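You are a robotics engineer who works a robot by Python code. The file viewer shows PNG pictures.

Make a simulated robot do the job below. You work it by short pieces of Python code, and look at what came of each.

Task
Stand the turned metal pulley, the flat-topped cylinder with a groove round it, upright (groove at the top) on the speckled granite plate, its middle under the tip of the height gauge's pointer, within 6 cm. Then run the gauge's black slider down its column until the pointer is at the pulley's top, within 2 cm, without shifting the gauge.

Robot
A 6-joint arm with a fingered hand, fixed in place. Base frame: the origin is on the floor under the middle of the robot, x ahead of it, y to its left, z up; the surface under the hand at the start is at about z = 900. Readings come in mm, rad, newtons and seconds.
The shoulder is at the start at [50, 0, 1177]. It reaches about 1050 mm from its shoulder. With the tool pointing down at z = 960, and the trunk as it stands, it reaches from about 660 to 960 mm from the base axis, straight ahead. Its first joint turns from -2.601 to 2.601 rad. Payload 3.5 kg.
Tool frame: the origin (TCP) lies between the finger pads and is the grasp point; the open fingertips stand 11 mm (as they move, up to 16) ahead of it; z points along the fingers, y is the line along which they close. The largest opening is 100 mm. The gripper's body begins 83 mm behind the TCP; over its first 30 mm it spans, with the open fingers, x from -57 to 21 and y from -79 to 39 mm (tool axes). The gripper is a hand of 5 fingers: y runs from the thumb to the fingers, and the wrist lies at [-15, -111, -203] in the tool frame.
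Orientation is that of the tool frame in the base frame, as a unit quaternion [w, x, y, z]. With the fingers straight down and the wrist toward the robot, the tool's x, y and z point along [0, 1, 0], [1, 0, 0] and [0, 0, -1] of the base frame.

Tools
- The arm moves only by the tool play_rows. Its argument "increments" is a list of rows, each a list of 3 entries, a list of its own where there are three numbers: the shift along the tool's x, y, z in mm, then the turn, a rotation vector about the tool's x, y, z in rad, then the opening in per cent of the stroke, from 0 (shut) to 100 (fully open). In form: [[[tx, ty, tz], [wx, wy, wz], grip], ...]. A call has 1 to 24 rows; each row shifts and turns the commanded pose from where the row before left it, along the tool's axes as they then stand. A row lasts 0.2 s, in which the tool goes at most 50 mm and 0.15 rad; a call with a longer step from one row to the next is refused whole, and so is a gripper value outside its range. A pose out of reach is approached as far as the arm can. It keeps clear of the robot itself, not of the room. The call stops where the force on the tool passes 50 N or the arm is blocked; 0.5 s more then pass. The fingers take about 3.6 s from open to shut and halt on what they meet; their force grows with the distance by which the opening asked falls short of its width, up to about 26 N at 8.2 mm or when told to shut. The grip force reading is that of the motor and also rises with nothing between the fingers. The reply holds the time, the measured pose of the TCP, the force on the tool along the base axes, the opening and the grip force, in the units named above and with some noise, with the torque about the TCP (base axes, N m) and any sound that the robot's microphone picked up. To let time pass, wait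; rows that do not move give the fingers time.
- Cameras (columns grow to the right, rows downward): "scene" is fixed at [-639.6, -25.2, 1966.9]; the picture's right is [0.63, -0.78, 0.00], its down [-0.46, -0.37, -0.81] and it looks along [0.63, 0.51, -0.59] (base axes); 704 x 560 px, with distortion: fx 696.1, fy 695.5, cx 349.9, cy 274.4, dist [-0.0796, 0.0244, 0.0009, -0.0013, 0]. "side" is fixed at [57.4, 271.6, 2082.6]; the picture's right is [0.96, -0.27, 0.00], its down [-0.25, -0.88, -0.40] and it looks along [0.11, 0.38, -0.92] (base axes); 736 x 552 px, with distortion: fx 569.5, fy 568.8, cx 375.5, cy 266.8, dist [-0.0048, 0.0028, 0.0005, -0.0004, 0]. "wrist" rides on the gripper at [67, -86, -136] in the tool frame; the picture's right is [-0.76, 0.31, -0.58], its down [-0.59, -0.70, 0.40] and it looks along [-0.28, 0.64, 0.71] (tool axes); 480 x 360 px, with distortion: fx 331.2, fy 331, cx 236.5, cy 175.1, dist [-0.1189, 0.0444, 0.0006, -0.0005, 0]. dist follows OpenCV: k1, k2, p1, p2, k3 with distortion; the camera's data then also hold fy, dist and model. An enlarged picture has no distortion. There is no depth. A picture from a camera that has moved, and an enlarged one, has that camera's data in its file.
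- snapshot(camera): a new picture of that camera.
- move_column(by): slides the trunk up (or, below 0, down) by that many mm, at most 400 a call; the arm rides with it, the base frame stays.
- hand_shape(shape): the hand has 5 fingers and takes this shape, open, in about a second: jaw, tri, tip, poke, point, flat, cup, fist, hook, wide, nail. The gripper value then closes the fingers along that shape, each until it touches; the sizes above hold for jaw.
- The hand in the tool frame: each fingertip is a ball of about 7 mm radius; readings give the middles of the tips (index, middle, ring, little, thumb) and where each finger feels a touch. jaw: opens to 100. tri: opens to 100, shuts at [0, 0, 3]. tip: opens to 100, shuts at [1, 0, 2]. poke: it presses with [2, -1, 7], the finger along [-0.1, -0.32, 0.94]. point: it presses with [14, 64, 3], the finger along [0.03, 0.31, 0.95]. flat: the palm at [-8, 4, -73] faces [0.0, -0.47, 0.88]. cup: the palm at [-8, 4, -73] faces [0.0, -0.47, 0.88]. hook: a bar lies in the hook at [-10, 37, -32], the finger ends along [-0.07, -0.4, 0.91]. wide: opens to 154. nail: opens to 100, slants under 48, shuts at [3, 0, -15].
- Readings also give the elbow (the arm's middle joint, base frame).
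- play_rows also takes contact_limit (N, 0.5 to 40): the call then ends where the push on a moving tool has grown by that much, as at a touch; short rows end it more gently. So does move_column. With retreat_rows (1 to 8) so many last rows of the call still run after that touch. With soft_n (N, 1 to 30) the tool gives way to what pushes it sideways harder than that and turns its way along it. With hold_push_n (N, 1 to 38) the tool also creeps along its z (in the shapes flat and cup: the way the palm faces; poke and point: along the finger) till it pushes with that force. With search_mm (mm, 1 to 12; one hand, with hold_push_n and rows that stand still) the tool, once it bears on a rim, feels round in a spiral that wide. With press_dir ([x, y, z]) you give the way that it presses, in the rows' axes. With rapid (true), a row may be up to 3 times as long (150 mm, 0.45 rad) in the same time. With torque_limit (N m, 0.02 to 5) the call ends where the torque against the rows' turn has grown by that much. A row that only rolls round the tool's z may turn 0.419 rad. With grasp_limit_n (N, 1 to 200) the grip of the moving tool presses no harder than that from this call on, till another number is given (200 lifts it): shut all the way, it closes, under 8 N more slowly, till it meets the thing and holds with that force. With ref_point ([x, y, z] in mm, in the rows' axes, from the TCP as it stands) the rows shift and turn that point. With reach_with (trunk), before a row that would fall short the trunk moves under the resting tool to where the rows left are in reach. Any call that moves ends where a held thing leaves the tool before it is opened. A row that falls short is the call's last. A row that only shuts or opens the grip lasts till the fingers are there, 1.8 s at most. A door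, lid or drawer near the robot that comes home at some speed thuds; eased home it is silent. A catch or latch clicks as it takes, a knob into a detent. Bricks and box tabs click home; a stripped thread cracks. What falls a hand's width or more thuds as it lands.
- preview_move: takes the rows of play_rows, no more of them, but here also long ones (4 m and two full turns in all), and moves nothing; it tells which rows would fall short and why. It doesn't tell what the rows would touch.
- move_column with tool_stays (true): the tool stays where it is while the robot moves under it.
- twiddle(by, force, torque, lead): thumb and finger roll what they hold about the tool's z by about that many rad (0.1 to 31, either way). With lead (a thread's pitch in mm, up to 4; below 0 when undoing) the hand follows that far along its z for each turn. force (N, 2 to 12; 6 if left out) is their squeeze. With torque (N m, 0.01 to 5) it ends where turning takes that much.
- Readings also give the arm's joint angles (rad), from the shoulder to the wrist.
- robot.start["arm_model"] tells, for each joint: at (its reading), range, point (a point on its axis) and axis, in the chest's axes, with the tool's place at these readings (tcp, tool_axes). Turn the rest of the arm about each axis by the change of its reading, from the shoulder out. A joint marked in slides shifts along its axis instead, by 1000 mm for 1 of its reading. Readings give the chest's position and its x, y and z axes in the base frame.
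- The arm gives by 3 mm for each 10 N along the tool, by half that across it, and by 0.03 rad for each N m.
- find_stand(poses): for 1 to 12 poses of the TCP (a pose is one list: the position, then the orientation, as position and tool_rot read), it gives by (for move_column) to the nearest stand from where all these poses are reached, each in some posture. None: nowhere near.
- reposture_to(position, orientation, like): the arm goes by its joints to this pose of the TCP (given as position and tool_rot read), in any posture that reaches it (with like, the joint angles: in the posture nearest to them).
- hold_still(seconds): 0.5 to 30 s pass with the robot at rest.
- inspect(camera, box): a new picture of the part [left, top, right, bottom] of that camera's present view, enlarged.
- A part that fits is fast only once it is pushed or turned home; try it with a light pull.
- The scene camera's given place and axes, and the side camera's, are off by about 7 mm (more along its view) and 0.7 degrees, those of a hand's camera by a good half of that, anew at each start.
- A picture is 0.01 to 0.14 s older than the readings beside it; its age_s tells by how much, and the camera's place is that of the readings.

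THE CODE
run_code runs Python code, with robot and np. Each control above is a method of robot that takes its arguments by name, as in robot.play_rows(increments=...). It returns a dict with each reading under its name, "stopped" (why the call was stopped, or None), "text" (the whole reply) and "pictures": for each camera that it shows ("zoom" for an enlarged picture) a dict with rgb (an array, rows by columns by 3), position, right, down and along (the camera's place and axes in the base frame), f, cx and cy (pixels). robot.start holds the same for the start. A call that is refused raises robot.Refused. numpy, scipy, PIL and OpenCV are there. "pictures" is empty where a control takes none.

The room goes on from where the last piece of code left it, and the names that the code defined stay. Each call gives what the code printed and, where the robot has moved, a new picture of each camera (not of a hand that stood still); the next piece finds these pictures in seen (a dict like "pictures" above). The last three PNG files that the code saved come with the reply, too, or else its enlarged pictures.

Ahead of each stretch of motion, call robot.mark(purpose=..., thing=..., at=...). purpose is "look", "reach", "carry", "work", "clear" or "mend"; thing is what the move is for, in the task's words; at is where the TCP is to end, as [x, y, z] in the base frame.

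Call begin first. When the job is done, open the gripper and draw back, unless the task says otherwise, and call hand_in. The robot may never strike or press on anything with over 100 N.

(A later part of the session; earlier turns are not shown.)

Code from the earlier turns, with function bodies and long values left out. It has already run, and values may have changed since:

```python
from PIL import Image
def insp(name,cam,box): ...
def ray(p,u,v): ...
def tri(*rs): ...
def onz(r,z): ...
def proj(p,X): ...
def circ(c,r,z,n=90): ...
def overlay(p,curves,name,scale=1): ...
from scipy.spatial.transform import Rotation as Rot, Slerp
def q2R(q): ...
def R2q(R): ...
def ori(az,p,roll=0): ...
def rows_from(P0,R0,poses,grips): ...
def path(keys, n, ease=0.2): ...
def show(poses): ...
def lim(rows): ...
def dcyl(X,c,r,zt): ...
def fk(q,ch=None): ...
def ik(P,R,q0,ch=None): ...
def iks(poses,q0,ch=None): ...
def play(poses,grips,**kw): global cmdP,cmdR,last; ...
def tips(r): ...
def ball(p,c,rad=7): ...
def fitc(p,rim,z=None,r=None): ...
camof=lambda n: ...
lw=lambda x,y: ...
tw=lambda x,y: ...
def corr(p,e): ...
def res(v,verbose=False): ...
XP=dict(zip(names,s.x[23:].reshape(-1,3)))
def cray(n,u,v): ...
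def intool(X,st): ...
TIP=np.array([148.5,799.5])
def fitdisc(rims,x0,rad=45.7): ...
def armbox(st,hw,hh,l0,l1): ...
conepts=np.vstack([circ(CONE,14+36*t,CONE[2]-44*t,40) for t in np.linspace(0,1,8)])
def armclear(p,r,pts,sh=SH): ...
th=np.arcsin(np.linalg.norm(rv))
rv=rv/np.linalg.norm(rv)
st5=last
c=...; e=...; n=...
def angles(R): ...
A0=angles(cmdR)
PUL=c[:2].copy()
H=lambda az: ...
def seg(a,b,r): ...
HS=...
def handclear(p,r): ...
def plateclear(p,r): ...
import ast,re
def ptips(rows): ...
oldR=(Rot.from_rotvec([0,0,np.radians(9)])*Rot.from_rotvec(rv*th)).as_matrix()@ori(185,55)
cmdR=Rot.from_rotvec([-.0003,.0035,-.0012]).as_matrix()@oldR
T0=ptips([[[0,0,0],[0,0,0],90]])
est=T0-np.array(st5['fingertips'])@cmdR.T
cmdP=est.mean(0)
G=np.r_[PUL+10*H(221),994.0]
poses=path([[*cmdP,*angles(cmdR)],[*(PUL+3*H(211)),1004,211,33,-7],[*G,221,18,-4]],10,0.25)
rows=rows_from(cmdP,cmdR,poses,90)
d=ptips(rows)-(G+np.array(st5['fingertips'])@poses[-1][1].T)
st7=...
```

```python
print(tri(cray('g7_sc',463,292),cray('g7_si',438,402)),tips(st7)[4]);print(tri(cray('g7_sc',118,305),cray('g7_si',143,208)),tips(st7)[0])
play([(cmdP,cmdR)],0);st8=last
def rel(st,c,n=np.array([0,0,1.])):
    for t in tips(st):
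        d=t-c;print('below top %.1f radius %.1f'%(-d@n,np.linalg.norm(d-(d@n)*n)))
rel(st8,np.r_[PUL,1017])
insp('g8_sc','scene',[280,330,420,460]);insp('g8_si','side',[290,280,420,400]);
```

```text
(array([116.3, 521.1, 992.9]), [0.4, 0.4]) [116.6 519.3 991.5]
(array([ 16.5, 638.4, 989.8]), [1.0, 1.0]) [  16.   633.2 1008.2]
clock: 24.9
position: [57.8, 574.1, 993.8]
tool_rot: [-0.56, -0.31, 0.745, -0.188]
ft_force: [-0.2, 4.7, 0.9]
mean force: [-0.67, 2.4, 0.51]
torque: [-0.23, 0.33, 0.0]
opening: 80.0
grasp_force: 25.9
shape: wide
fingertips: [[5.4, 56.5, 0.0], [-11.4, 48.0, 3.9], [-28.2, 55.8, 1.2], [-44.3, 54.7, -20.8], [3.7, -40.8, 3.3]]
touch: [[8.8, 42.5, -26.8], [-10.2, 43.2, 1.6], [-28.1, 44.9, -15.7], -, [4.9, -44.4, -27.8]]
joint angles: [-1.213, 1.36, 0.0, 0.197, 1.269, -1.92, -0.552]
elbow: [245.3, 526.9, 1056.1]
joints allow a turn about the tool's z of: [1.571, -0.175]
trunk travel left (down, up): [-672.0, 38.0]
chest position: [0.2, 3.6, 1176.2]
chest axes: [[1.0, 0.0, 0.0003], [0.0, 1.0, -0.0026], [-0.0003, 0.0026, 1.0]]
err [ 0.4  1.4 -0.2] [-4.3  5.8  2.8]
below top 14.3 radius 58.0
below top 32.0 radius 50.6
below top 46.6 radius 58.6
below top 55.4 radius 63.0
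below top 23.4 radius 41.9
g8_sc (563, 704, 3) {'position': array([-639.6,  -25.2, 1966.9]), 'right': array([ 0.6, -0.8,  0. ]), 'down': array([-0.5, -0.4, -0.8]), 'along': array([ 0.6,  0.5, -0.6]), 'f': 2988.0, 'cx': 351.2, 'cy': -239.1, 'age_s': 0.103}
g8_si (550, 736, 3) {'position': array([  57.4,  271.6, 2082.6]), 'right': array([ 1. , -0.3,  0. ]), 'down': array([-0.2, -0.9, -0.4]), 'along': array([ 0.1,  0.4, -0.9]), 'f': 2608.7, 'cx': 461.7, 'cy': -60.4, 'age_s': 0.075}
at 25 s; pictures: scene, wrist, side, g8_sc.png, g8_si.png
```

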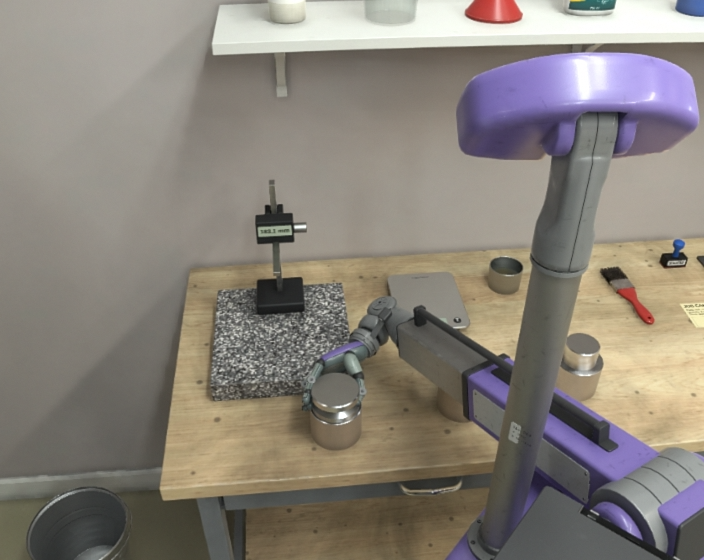

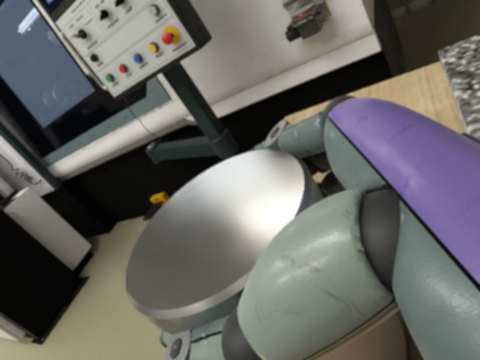

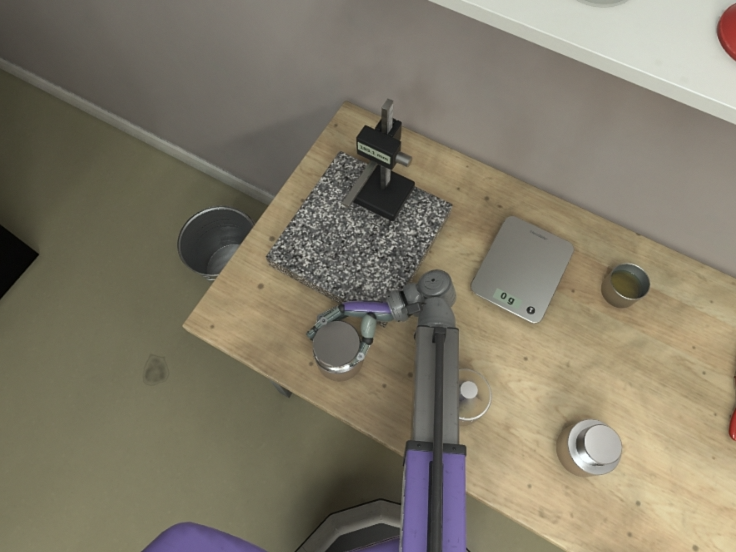

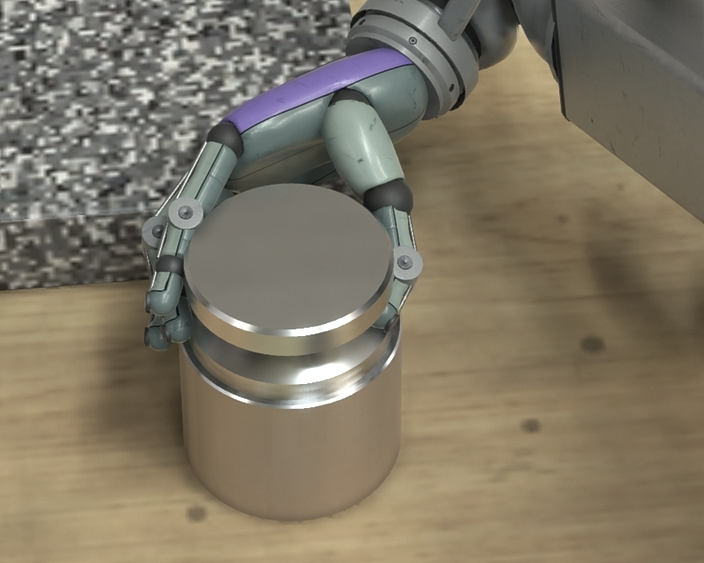

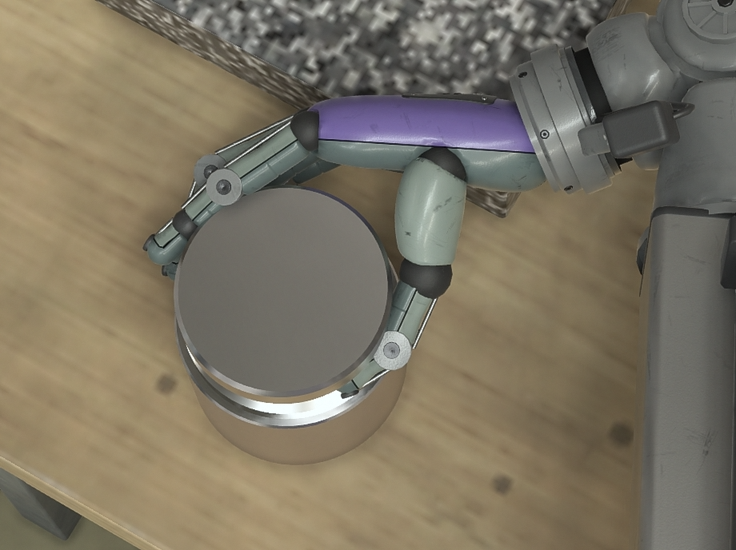

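```python
robot.mark(purpose='carry',thing='turned metal pulley',at=[146,808,1045])
P0=cmdP.copy()
play([(P0+[0,0,dz],cmdR) for dz in (2,4.5,7.5,11,15,19,22)],0);st9=last
insp('g9_sc','scene',[280,330,420,460]);insp('g9_si','side',[290,280,420,400]);
```

```text
clock: 26.7
position: [57.9, 571.3, 1012.2]
tool_rot: [-0.561, -0.309, 0.744, -0.189]
ft_force: [-0.5, 0.0, -21.6]
torque: [-0.27, 0.31, 0.0]
opening: 74.3
grasp_force: 25.8
shape: wide
fingertips: [[6.7, 53.6, -0.1], [-15.1, 41.4, 4.1], [-28.1, 54.2, 2.4], [-44.2, 52.1, -21.5], [-9.3, -39.0, 2.0]]
touch: [[4.6, 44.6, -15.2], [-9.8, 45.0, -13.2], [-26.9, 42.7, -19.0], -, [-9.3, -37.0, -0.1]]
joint angles: [-1.213, 1.386, 0.0, 0.19, 1.279, -1.93, -0.522]
elbow: [243.9, 525.3, 1073.6]
joints allow a turn about the tool's z of: [1.396, -0.175]
trunk travel left (down, up): [-672.0, 38.0]
chest position: [-0.9, 3.3, 1176.2]
chest axes: [[1.0, -0.0001, 0.0], [0.0001, 1.0, -0.0035], [0.0, 0.0035, 1.0]]
err [ 0.5 -1.4 -3.8] [-7.9  7.4  2.7]
g9_sc (563, 704, 3) {'position': array([-639.6,  -25.2, 1966.9]), 'right': array([ 0.6, -0.8,  0. ]), 'down': array([-0.5, -0.4, -0.8]), 'along': array([ 0.6,  0.5, -0.6]), 'f': 2988.0, 'cx': 351.2, 'cy': -239.1, 'age_s': 0.097}
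g9_si (550, 736, 3) {'position': array([  57.4,  271.6, 2082.6]), 'right': array([ 1. , -0.3,  0. ]), 'down': array([-0.2, -0.9, -0.4]), 'along': array([ 0.1,  0.4, -0.9]), 'f': 2608.7, 'cx': 461.7, 'cy': -60.4, 'age_s': 0.069}
at 27 s; pictures: scene, wrist, side, g9_sc.png, g9_si.png
```

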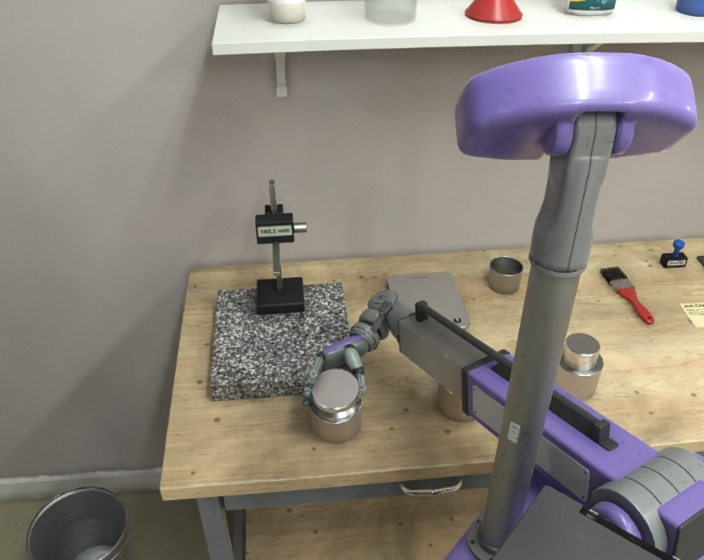

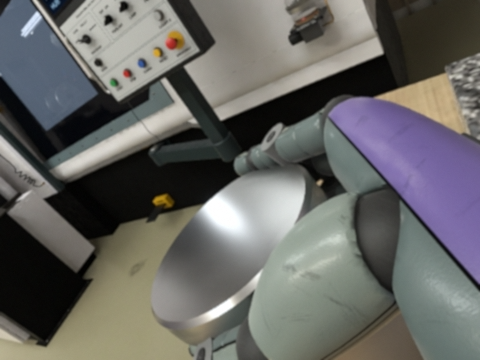

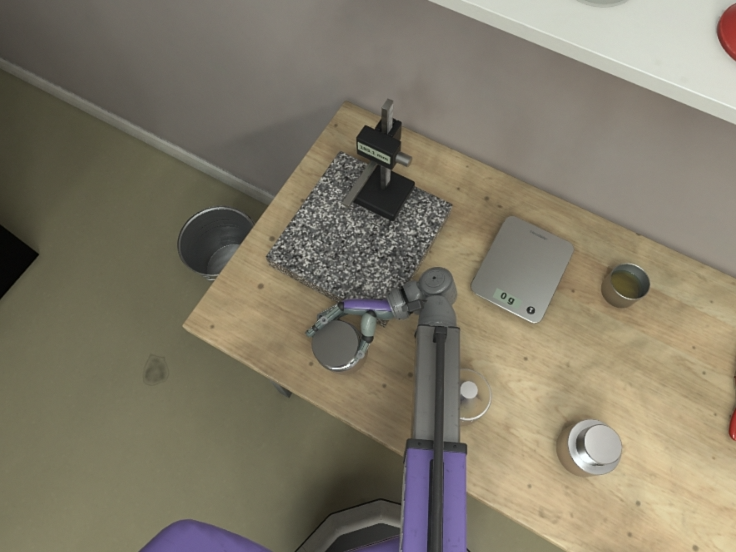

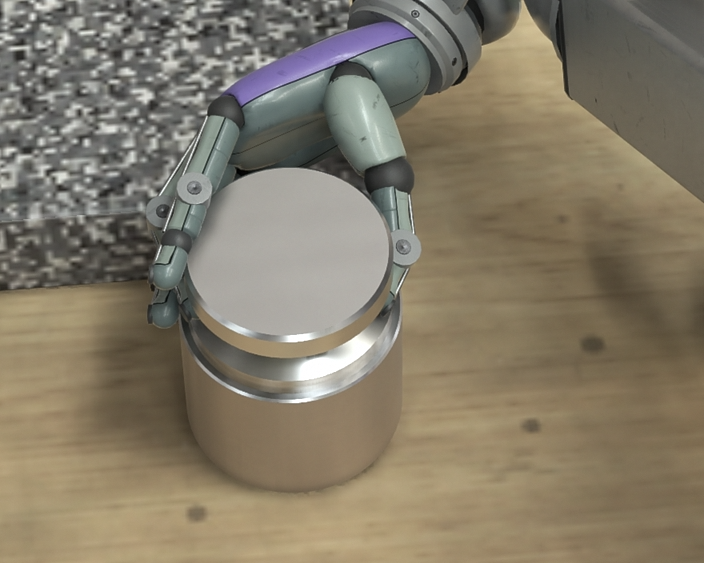

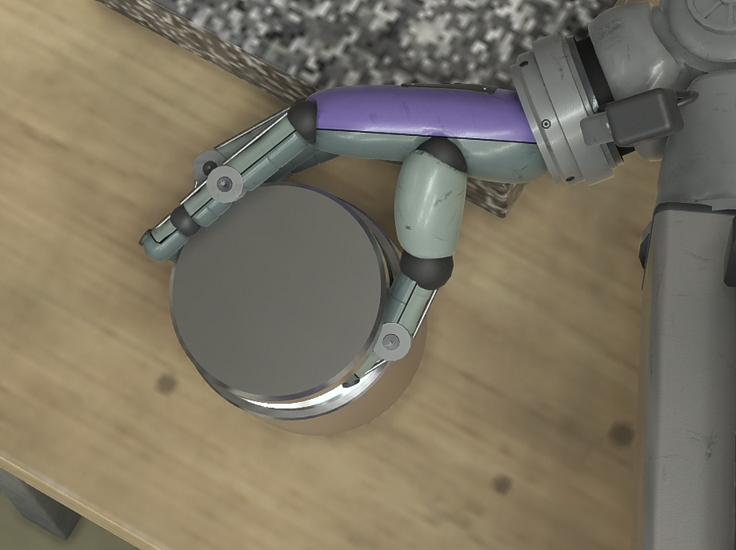

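```python
c,n,e=fitdisc({'g9_sc':[(187,262),(290,342),(394,253),(290,167),(215,315),(364,315),(360,190)],'g9_si':[(169,295),(280,398),(283,184),(203,369),(387,290),(355,214)]},[62,565,1025,0,0])
print(c,n*100,np.degrees(np.arccos(n[2])),e,'lowest',c[2]-115*n[2]-50*np.hypot(*n[:2]));rel(st9,c-[0,0,1],n)
w0=seen['wrist']['rgb'].copy()
r=robot.hold_still(seconds=1.0);print(r['text']);st10=r
w1=robot.snapshot(camera='wrist')['pictures']['wrist']['rgb']
Image.fromarray(np.hstack([w1,np.clip(128+3*(w1.astype(int)-w0),0,255).astype(np.uint8)])).save('d.png')
insp('g10_sc','scene',[280,330,420,460]);insp('g10_si','side',[290,280,420,400]);
```

```text
[  63.6  577.3 1024. ] [-10.6 -12.1  98.7] 9.240778814824763 [-1.1  0.5 -0.1  0.  -0.2 -0.1  0.   0.6 -1.3 -0.8 -0.9 -0.3 -0.8] lowest 902.4582207090236
below top 0.2 radius 53.5
below top 22.9 radius 42.9
below top 34.9 radius 55.2
below top 47.5 radius 55.9
below top 20.6 radius 40.8
clock: 27.7
position: [57.8, 571.2, 1012.3]
tool_rot: [-0.561, -0.309, 0.744, -0.189]
ft_force: [0.6, -0.5, -20.9]
mean force: [0.01, -0.09, -20.92]
torque: [-0.27, 0.28, 0.0]
opening: 74.4
grasp_force: 26.1
shape: wide
fingertips: [[6.7, 53.6, -0.1], [-15.1, 41.4, 4.1], [-28.5, 53.9, 0.6], [-44.2, 54.3, -21.0], [-9.3, -39.0, 2.0]]
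touch: [[5.3, 44.9, -14.6], [-9.5, 43.5, -12.7], [-27.2, 43.5, -19.0], -, [-9.2, -37.4, 0.3]]
joint angles: [-1.213, 1.386, 0.0, 0.19, 1.279, -1.93, -0.522]
elbow: [243.9, 525.3, 1073.6]
trunk travel left (down, up): [-672.0, 38.0]
chest position: [-0.9, 3.3, 1176.3]
chest axes: [[1.0, 0.0, 0.0], [0.0, 1.0, -0.0035], [0.0, 0.0035, 1.0]]
g10_sc (563, 704, 3) {'position': array([-639.6,  -25.2, 1966.9]), 'right': array([ 0.6, -0.8,  0. ]), 'down': array([-0.5, -0.4, -0.8]), 'along': array([ 0.6,  0.5, -0.6]), 'f': 2988.0, 'cx': 351.2, 'cy': -239.1, 'age_s': 0.093}
g10_si (550, 736, 3) {'position': array([  57.4,  271.6, 2082.6]), 'right': array([ 1. , -0.3,  0. ]), 'down': array([-0.2, -0.9, -0.4]), 'along': array([ 0.1,  0.4, -0.9]), 'f': 2608.7, 'cx': 461.7, 'cy': -60.4, 'age_s': 0.065}
at 28 s; pictures: scene, wrist, side, d.png, g10_sc.png, g10_si.png
```

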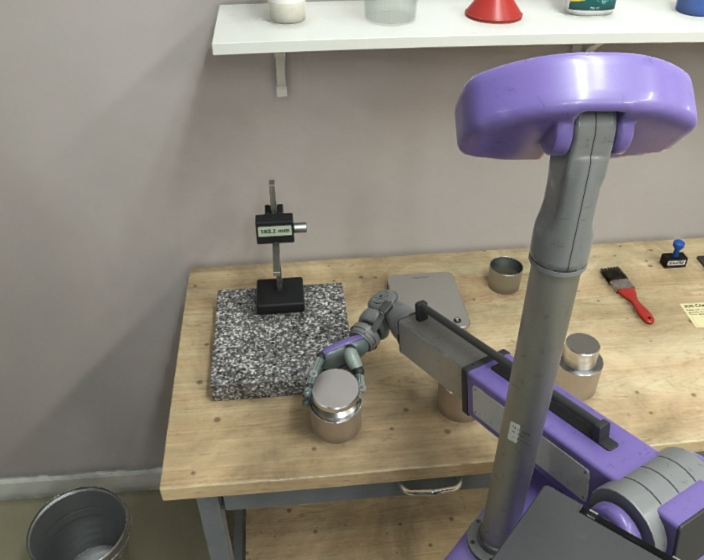

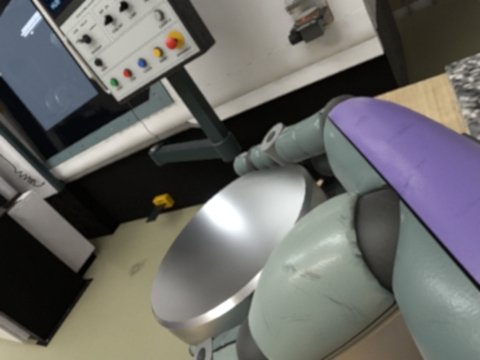

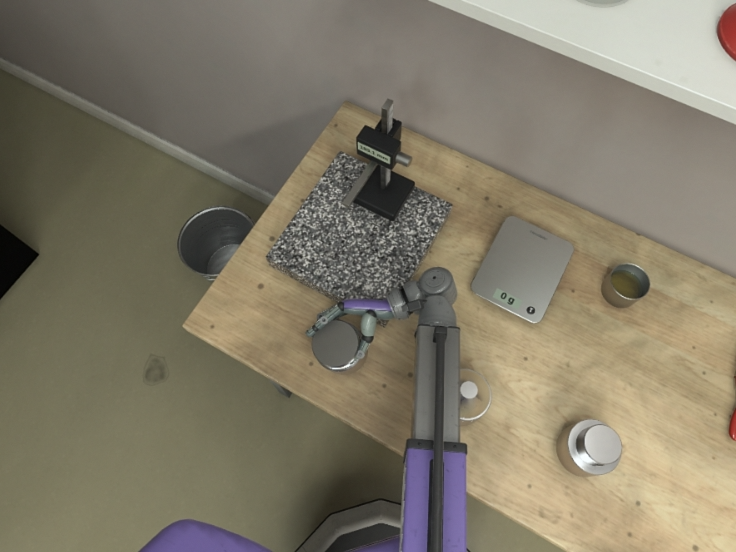

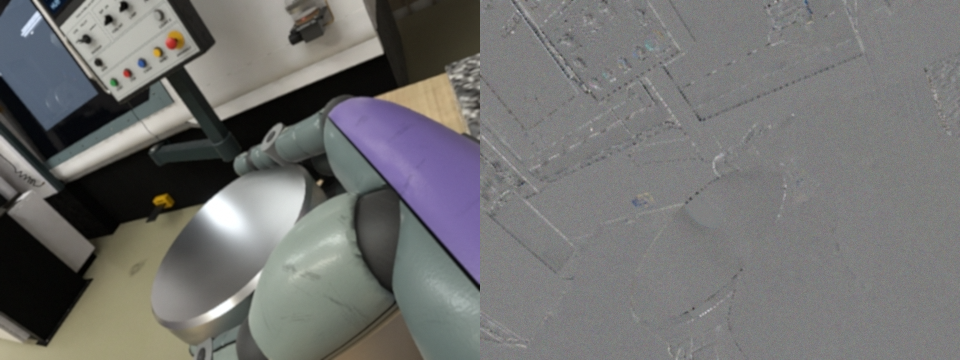

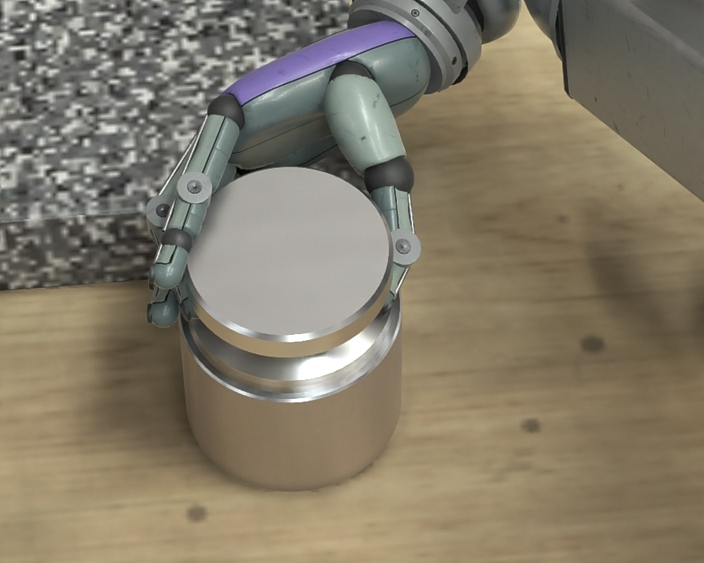

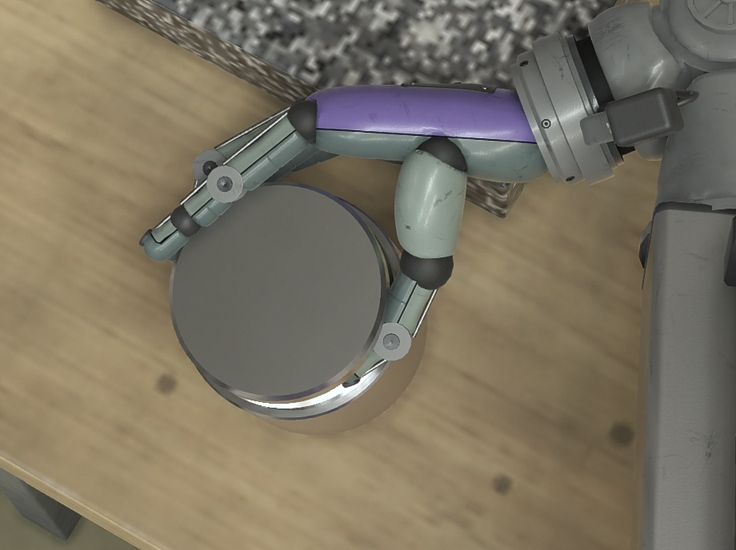

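```python
poses=path([[*cmdP,221,18,-4],[*(cmdP+[0,0,32]),221,11,-4]],7,0.3)
print([int(armclear(p,r,conepts)) for p,r in poses]);t=robot.preview_move(increments=rows_from(cmdP,cmdR,poses,0))['text'];print(t)
if t.startswith('every'):
    play(poses,0);st11=last
    insp('g11_sc','scene',[280,320,420,450]);insp('g11_si','side',[290,280,420,400]);
```

```text
[30, 31, 32, 33, 34, 35, 35]
every row is in reach
fingertips at the last pose, as now bent (base frame): [[21.0, 611.0, 1058.0], [29.0, 603.0, 1035.0], [24.0, 617.0, 1024.0], [41.0, 634.0, 1012.0], [83.0, 544.0, 1036.0]]
clock: 29.5
position: [57.5, 573.8, 1047.7]
tool_rot: [-0.601, -0.296, 0.713, -0.204]
ft_force: [0.0, -0.3, -21.8]
torque: [-0.22, 0.22, 0.02]
opening: 74.2
grasp_force: 26.2
shape: wide
fingertips: [[8.6, 53.9, 1.3], [-15.1, 41.4, 4.1], [-29.3, 55.4, 0.8], [-44.2, 54.3, -21.0], [-11.3, -37.7, 2.4]]
touch: [[4.6, 44.5, -13.1], [-10.1, 44.5, -12.0], [-27.8, 43.6, -19.9], -, [-10.3, -36.7, -0.3]]
joint angles: [-1.213, 1.408, 0.0, 0.192, 1.374, -1.97, -0.401]
elbow: [247.9, 527.6, 1086.3]
joints allow a turn about the tool's z of: [1.047, -0.175]
trunk travel left (down, up): [-672.0, 38.0]
chest position: [-0.9, 3.4, 1176.3]
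chest axes: [[1.0, 0.0, 0.0], [0.0, 1.0, -0.0036], [0.0, 0.0036, 1.0]]
err [ 0.1  1.1 -0.3] [-0.9 -4.3  4.5]
g11_sc (563, 704, 3) {'position': array([-639.6,  -25.2, 1966.9]), 'right': array([ 0.6, -0.8,  0. ]), 'down': array([-0.5, -0.4, -0.8]), 'along': array([ 0.6,  0.5, -0.6]), 'f': 2991.8, 'cx': 351.0, 'cy': -196.3, 'age_s': 0.074}
g11_si (550, 736, 3) {'position': array([  57.4,  271.6, 2082.6]), 'right': array([ 1. , -0.3,  0. ]), 'down': array([-0.2, -0.9, -0.4]), 'along': array([ 0.1,  0.4, -0.9]), 'f': 2608.7, 'cx': 461.7, 'cy': -60.4, 'age_s': 0.113}
at 29 s; pictures: scene, wrist, side, g11_sc.png, g11_si.png
```

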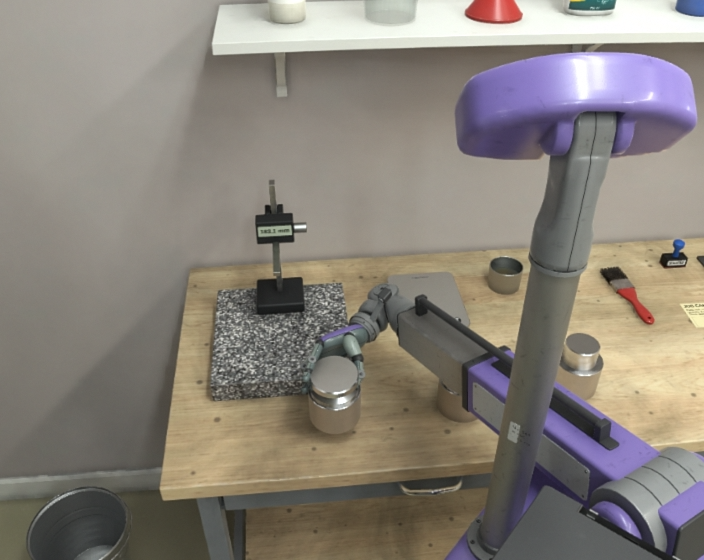

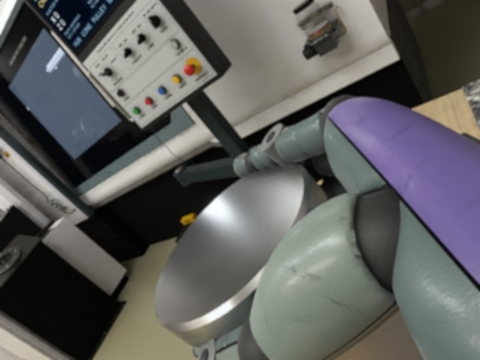

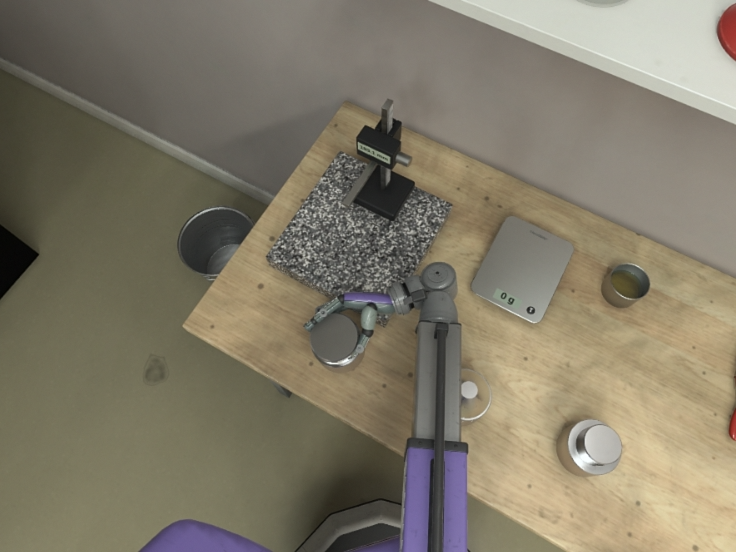

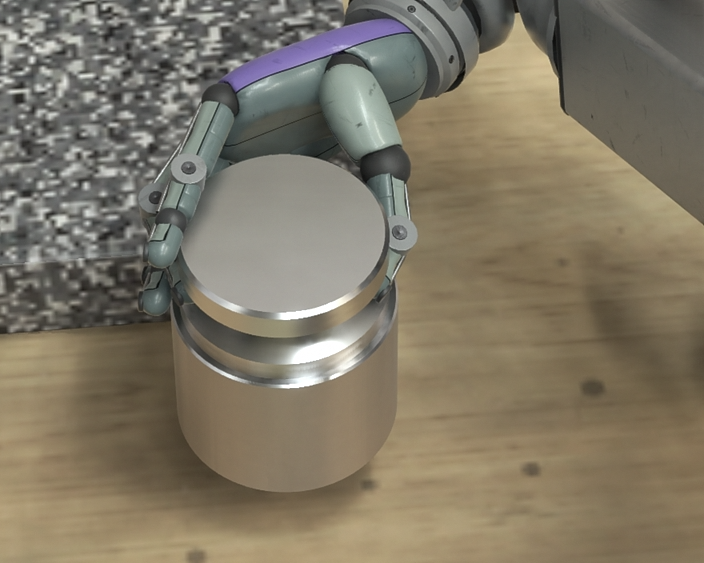

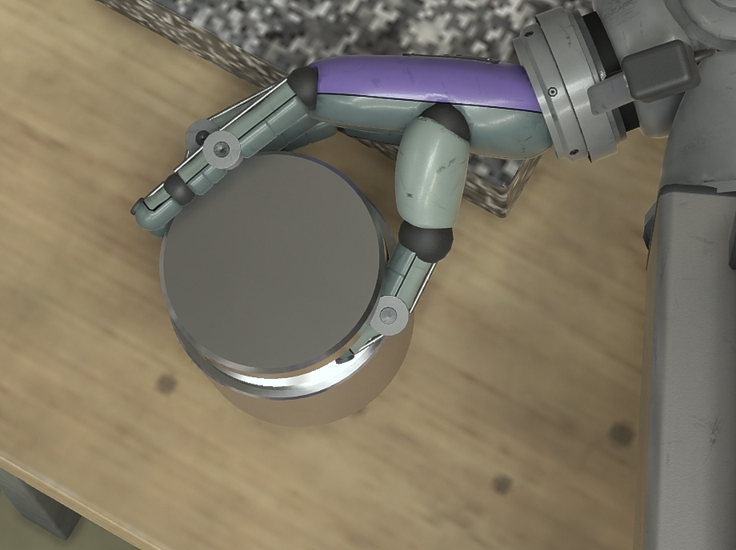

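```python
c,n,e=fitdisc({'g11_sc':[(179,243),(284,320),(389,238),(284,154),(208,296),(358,296),(354,176)],'g11_si':[(159,265),(272,374),(274,153),(193,344),(386,265),(352,184)]},[62,565,1055,0,0])
print(c,n*100,np.degrees(np.arccos(n[2])),e,'lowest',c[2]-115*n[2]-50*np.hypot(*n[:2]));rel(st11,c-[0,0,1],n)
Rm=q2R(st11['tool_rot']);cT=intool(c,st11);nT=n@Rm;print(cT,nT*100)
U=np.array([1,1,0])/2**.5;V=np.array([1,-1,0])/2**.5
for k in ['ptr tip topL','ptr tip topR','slider top FL','slider top FR','slider top BL','slider top BR','col top FL','col top BR','plate FL','plate FR top','plate BR']: print(k,'u %.1f v %.1f z %.1f'%(XP[k]@U,XP[k]@V,XP[k][2]))
def boxpts(u0,u1,v0,v1,z0,z1,st=6):
    g=np.array(np.meshgrid(*[np.linspace(a,b,max(2,int((b-a)/st)+1)) for a,b in((u0,u1),(v0,v1),(z0,z1))])).reshape(3,-1).T
    return g[:,:1]*U+g[:,1:2]*V+g[:,2:]*[0,0,1]
v0=-460.3
slider=np.vstack([boxpts(670,785,v0-7,v0+7,1134,1144),boxpts(780,816,v0-40,v0+40,1140,1194),boxpts(788,810,v0+40,v0+66,1155,1177),boxpts(816,856,v0-20,v0+20,1140,1195)])
fixed=np.vstack([boxpts(818,843,v0-6,v0+6,980,1261),boxpts(770,872,v0-51,v0+51,952,981)])
gauge=np.vstack([slider,fixed])
from scipy.spatial import cKDTree
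def boxclear(p,r,pts,lo=(-58,-70,-127),hi=(24,70,11)):
    Q=(pts-p)@r;return np.linalg.norm(np.maximum(np.maximum(np.array(lo)-Q,Q-np.array(hi)),0),axis=1).min()
def camclear(p,r,pts): return np.linalg.norm(pts-(p+r@np.array([67,-86,-145])),axis=1).min()-30
AZ2=155;PT2=6
R2=ori(AZ2,PT2,-4);print('lean at end',R2@nT*100)
E2=np.r_[TIP,1078]-R2@cT
keys=[[*cmdP,221,11,-4],[cmdP[0]+3,cmdP[1]+14,1074,217,10,-4],[75,630,1083,204,9,-4],[E2[0]-12,E2[1]-35,1081,164,7,-4],[*E2,AZ2,PT2,-4]]
poses=path(keys,22,0.28)
for p,r in poses:
    cc=p+r@cT;nn=r@nT;b=cc-115*nn
    print(p,'u %.0f low %.0f top %.0f cone %.0f gauge %.0f cam %.0f'%(b@U+50,b[2]-50*np.hypot(*nn[:2]),cc[2],armclear(p,r,conepts),boxclear(p,r,gauge),camclear(p,r,gauge)))
rows=rows_from(cmdP,cmdR,poses+[(E2-[0,0,24],R2)],0);print(lim(rows),armclear(E2-[0,0,24],R2,conepts),robot.preview_move(increments=rows)['text'])
```

```text
[  63.8  579.8 1058.7] [-5.7 -7.9 99.5] 5.585777403287511 [-0.8  0.1 -0.6  0.4  0.2 -0.3 -0.3  0.3 -0.3 -0.5 -0.2  0.7 -0.4] lowest 939.3873040696411
below top -1.7 radius 54.3
below top 22.7 radius 43.3
below top 35.9 radius 56.7
below top 48.6 radius 57.8
below top 22.3 radius 39.1
[  9.1   0.9 -10.6] [99.4  4.4 -9.9]
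ptr tip topL u 669.9 v -467.1 z 1143.8
ptr tip topR u 670.7 v -453.5 z 1143.2
slider top FL u 781.2 v -498.9 z 1192.5
slider top FR u 782.2 v -420.9 z 1190.7
slider top BL u 814.6 v -498.8 z 1193.3
slider top BR u 814.7 v -420.9 z 1192.9
col top FL u 818.5 v -465.4 z 1260.9
col top BR u 842.4 v -454.3 z 1259.6
plate FL u 561.4 v -610.0 z 949.9
plate FR top u 557.7 v -311.4 z 952.5
plate BR u 875.3 v -310.3 z 952.5
lean at end [ -1.5  -2.  100. ]
[  57.7  574.2 1052.3] u 516 low 944 top 1063 cone 38 gauge 107 cam 183
[  58.2  577.  1059.5] u 518 low 951 top 1070 cone 42 gauge 103 cam 183
[  59.3  581.7 1068.9] u 521 low 961 top 1080 cone 48 gauge 96 cam 182
[  61.4  590.4 1075.7] u 528 low 968 top 1086 cone 51 gauge 86 cam 182
[  65.1  602.  1079.4] u 539 low 972 top 1090 cone 52 gauge 74 cam 181
[  69.7  615.2 1082. ] u 551 low 975 top 1093 cone 53 gauge 62 cam 181
[  74.5  628.5 1083. ] u 563 low 976 top 1094 cone 53 gauge 54 cam 180
[  79.3  642.  1083. ] u 575 low 976 top 1094 cone 52 gauge 49 cam 179
[  84.3  655.4 1083. ] u 588 low 976 top 1094 cone 51 gauge 46 cam 177
[  89.4  668.8 1082.9] u 600 low 976 top 1093 cone 51 gauge 41 cam 175
[  94.6  682.3 1082.8] u 613 low 976 top 1093 cone 50 gauge 36 cam 173
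[  99.9  695.7 1082.6] u 625 low 976 top 1093 cone 49 gauge 29 cam 170
[ 105.2  709.2 1082.4] u 638 low 976 top 1093 cone 48 gauge 23 cam 166
[ 110.6  722.8 1082.2] u 651 low 976 top 1093 cone 48 gauge 18 cam 162
[ 115.9  736.5 1081.9] u 663 low 975 top 1092 cone 47 gauge 18 cam 156
[ 121.1  750.4 1081.6] u 676 low 975 top 1092 cone 46 gauge 19 cam 150
[ 126.2  764.4 1081.1] u 689 low 975 top 1091 cone 45 gauge 19 cam 144
[ 130.7  776.8 1079.6] u 700 low 973 top 1090 cone 44 gauge 21 cam 137
[ 134.1  786.9 1075.7] u 709 low 970 top 1086 cone 41 gauge 25 cam 131
[ 136.7  794.6 1072. ] u 716 low 966 top 1082 cone 39 gauge 28 cam 126
[ 138.6  800.1 1069.3] u 720 low 963 top 1080 cone 37 gauge 31 cam 122
[ 139.7  803.3 1067.8] u 723 low 962 top 1078 cone 36 gauge 33 cam 120
(np.float64(24.0), np.float64(0.070042161197386)) 20.703460614487838 every row is in reach
fingertips at the last pose, as now bent (base frame): [[160.0, 853.0, 1056.0], [155.0, 842.0, 1031.0], [165.0, 854.0, 1019.0], [186.0, 844.0, 1006.0], [123.0, 770.0, 1030.0]]
at 29 s; pictures: scene, wrist, side
```

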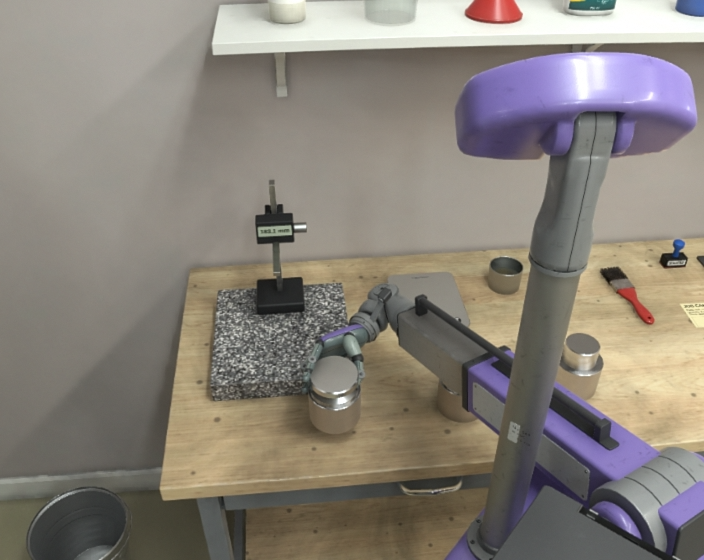

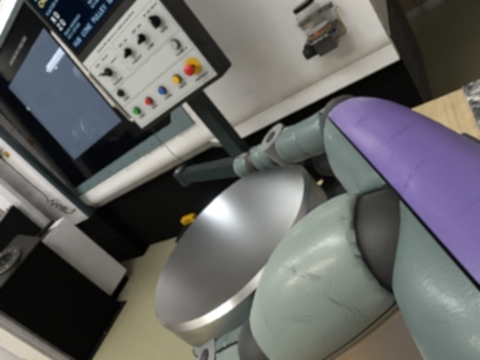

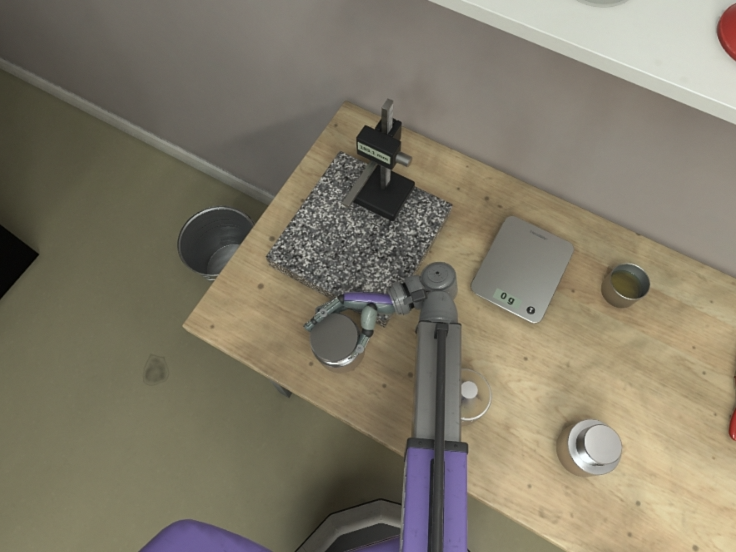

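```python
AZ2=142
R2=ori(AZ2,PT2,-4);E2=np.r_[TIP,1078]-R2@cT
keys=[[*cmdP,221,11,-4],[cmdP[0]+3,cmdP[1]+14,1074,217,10,-4],[75,630,1081,202,9,-4],[E2[0]-12,E2[1]-35,1078,153,7,-4],[*E2,AZ2,PT2,-4]]
poses=path(keys,22,0.28)
print(min(armclear(p,r,conepts) for p,r in poses),min(boxclear(p,r,gauge) for p,r in poses),armclear(E2-[0,0,24],R2,conepts))
rows=rows_from(cmdP,cmdR,poses+[(E2-[0,0,24],R2)],0);t=robot.preview_move(increments=rows)['text'];print(lim(rows),t)
if t.startswith('every'):
    robot.mark(purpose='carry',thing='turned metal pulley',at=(E2-[0,0,20]).tolist())
    play(poses,0);st12=last
    insp('p1_sc','scene',[200,200,400,380]);insp('p1_si','side',[280,140,460,300]);
```

```text
38.15312702172432 22.519167553293265 36.03533350328139
(np.float64(24.0), np.float64(0.08278769183751834)) every row is in reach
fingertips at the last pose, as now bent (base frame): [[172.0, 849.0, 1055.0], [165.0, 840.0, 1031.0], [177.0, 849.0, 1019.0], [196.0, 835.0, 1006.0], [118.0, 776.0, 1030.0]]
clock: 34.3
position: [140.5, 805.0, 1065.2]
tool_rot: [-0.626, 0.215, 0.71, 0.242]
ft_force: [0.1, 0.9, -22.2]
torque: [0.06, 0.22, -0.01]
opening: 66.3
grasp_force: 25.7
shape: wide
fingertips: [[8.9, 43.4, 3.2], [-16.3, 44.2, 2.7], [-30.0, 57.0, -0.3], [-44.2, 54.3, -21.0], [-11.0, -35.4, 1.6]]
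touch: [[4.6, 43.9, 3.9], [-12.8, 47.2, -11.9], [-28.1, 46.0, -20.7], [-44.1, 43.0, -31.2], [-10.4, -33.7, 0.2]]
joint angles: [-1.267, 1.395, 0.0, 0.147, 1.785, -0.581, -0.396]
elbow: [205.0, 494.8, 1082.8]
joints allow a turn about the tool's z of: [2.793, -2.094]
trunk travel left (down, up): [-672.0, 38.0]
chest position: [0.1, 4.5, 1177.3]
chest axes: [[1.0, 0.0, -0.0002], [0.0, 1.0, -0.0042], [0.0002, 0.0042, 1.0]]
err [-0.2 -0.2 -2.6] [6.9 0.7 0.8]
p1_sc (563, 704, 3) {'position': array([-639.6,  -25.2, 1966.9]), 'right': array([ 0.6, -0.8,  0. ]), 'down': array([-0.5, -0.4, -0.8]), 'along': array([ 0.6,  0.5, -0.6]), 'f': 2167.3, 'cx': 508.1, 'cy': 232.7, 'age_s': 0.124}
p1_si (550, 736, 3) {'position': array([  57.4,  271.6, 2082.6]), 'right': array([ 1. , -0.3,  0. ]), 'down': array([-0.2, -0.9, -0.4]), 'along': array([ 0.1,  0.4, -0.9]), 'f': 1954.8, 'cx': 386.8, 'cy': 436.1, 'age_s': 0.095}
at 34 s; pictures: scene, wrist, side, p1_sc.png, p1_si.png
```

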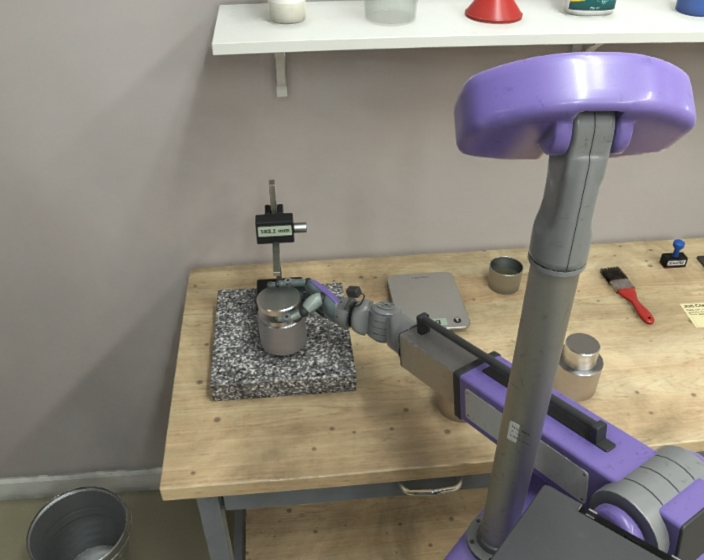

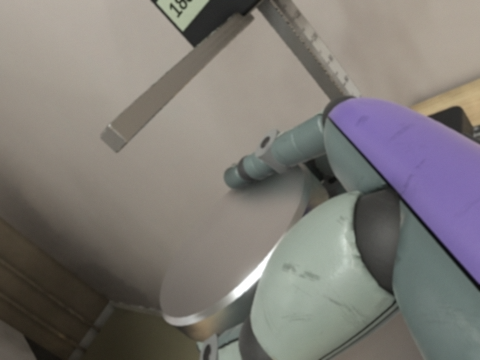

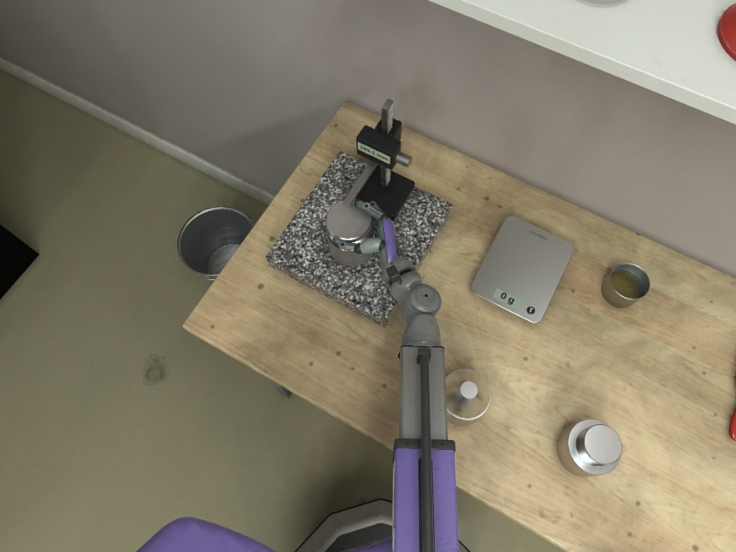

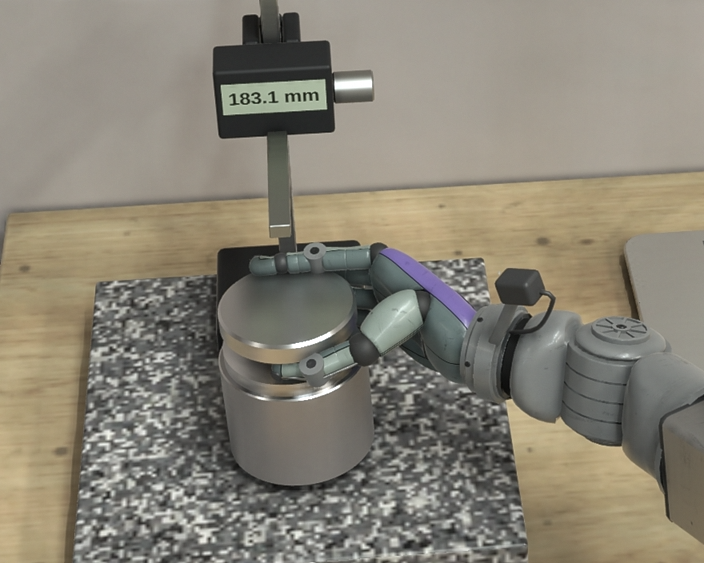

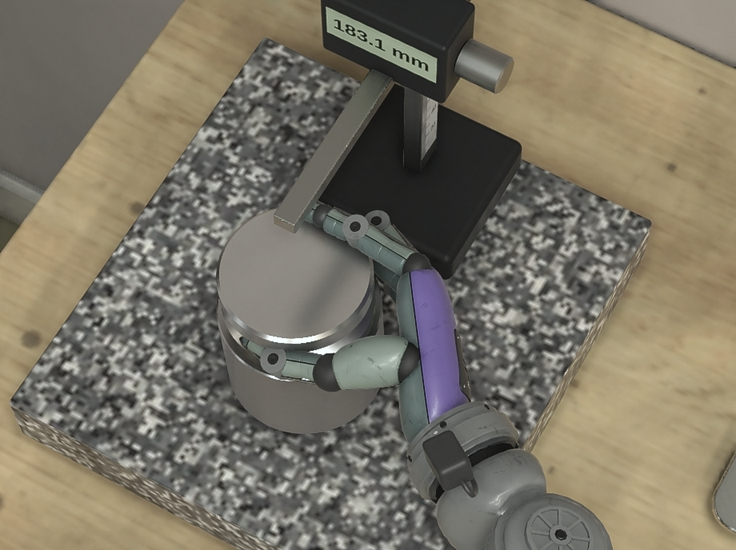

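```python
c,n,e=fitdisc({'p1_sc':[(218,311),(287,350),(357,303),(240,340),(335,335),(235,281),(340,277)],'p1_si':[(219,275),(297,343),(375,275),(240,322),(352,322),(243,224)]},[148,800,1072,0,0])
low=c[2]-115*n[2]-50*np.hypot(*n[:2]);print(c,n*100,np.degrees(np.arccos(n[2])),e,'lowest',low)
rv=np.cross(n,[0,0,1]);th=np.arcsin(np.linalg.norm(rv));rv=rv/np.linalg.norm(rv);th=min(th,np.radians(7))
dz=np.clip(c[2]-1067,2,14)+6
poses=[]
for t,s_ in [(.15,.08),(.4,.22),(.68,.42),(.9,.63),(1,.83),(1,1)]:
    D=Rot.from_rotvec(rv*th*t).as_matrix()
    poses.append((c+np.r_[np.clip(TIP-c[:2],-8,8)*t,-dz*s_]+D@(cmdP-c),D@cmdR))
cl=[int(armclear(p,r,conepts)) for p,r in poses];print(cl,dz)
if min(cl)>15:
    play(poses,0);st13=last
    insp('p2_sc','scene',[220,250,360,370]);insp('p2_si','side',[295,170,425,290]);
```

```text
[ 153.7  803.9 1072.8] [ -0.2  -1.  100. ] 0.6075781563530531 [ 0.3  0.3  0.5 -0.2 -0.4  0.2 -0.2 -0.2  0.  -0.2  0.   0.  -0.3] lowest 957.2993909262693
[47, 47, 47, 46, 45, 44] 11.823127145716626
clock: 35.7
position: [138.1, 800.4, 1060.7]
tool_rot: [-0.623, 0.218, 0.712, 0.241]
ft_force: [2.0, -2.5, -9.1]
torque: [0.44, -0.03, -0.09]
opening: 66.3
grasp_force: 26.6
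shape: wide
fingertips: [[10.4, 43.7, 3.5], [-15.9, 43.8, 2.7], [-28.5, 58.4, 0.0], [-44.2, 54.3, -21.0], [-10.3, -36.2, 2.3]]
touch: [[5.9, 44.5, 2.8], [-12.2, 47.4, -13.5], [-28.0, 46.3, -20.8], [-44.2, 43.3, -30.8], [-9.7, -34.0, -0.2]]
joint angles: [-1.272, 1.382, 0.0, 0.141, 1.794, -0.574, -0.412]
elbow: [202.8, 490.2, 1076.4]
joints allow a turn about the tool's z of: [2.793, -2.269]
trunk travel left (down, up): [-672.0, 38.0]
chest position: [0.2, 3.6, 1177.6]
chest axes: [[1.0, -0.0003, -0.0003], [0.0003, 1.0, -0.0027], [0.0003, 0.0027, 1.0]]
err [ 2.6 -0.3  4.7] [ 9.7 -6.7 -2.7]
p2_sc (563, 704, 3) {'position': array([-639.6,  -25.2, 1966.9]), 'right': array([ 0.6, -0.8,  0. ]), 'down': array([-0.5, -0.4, -0.8]), 'along': array([ 0.6,  0.5, -0.6]), 'f': 3253.2, 'cx': 632.7, 'cy': 114.5, 'age_s': 0.102}
p2_si (550, 736, 3) {'position': array([  57.4,  271.6, 2082.6]), 'right': array([ 1. , -0.3,  0. ]), 'down': array([-0.2, -0.9, -0.4]), 'along': array([ 0.1,  0.4, -0.9]), 'f': 2606.9, 'cx': 438.9, 'cy': 443.8, 'age_s': 0.074}
at 36 s; pictures: scene, wrist, side, p2_sc.png, p2_si.png
```

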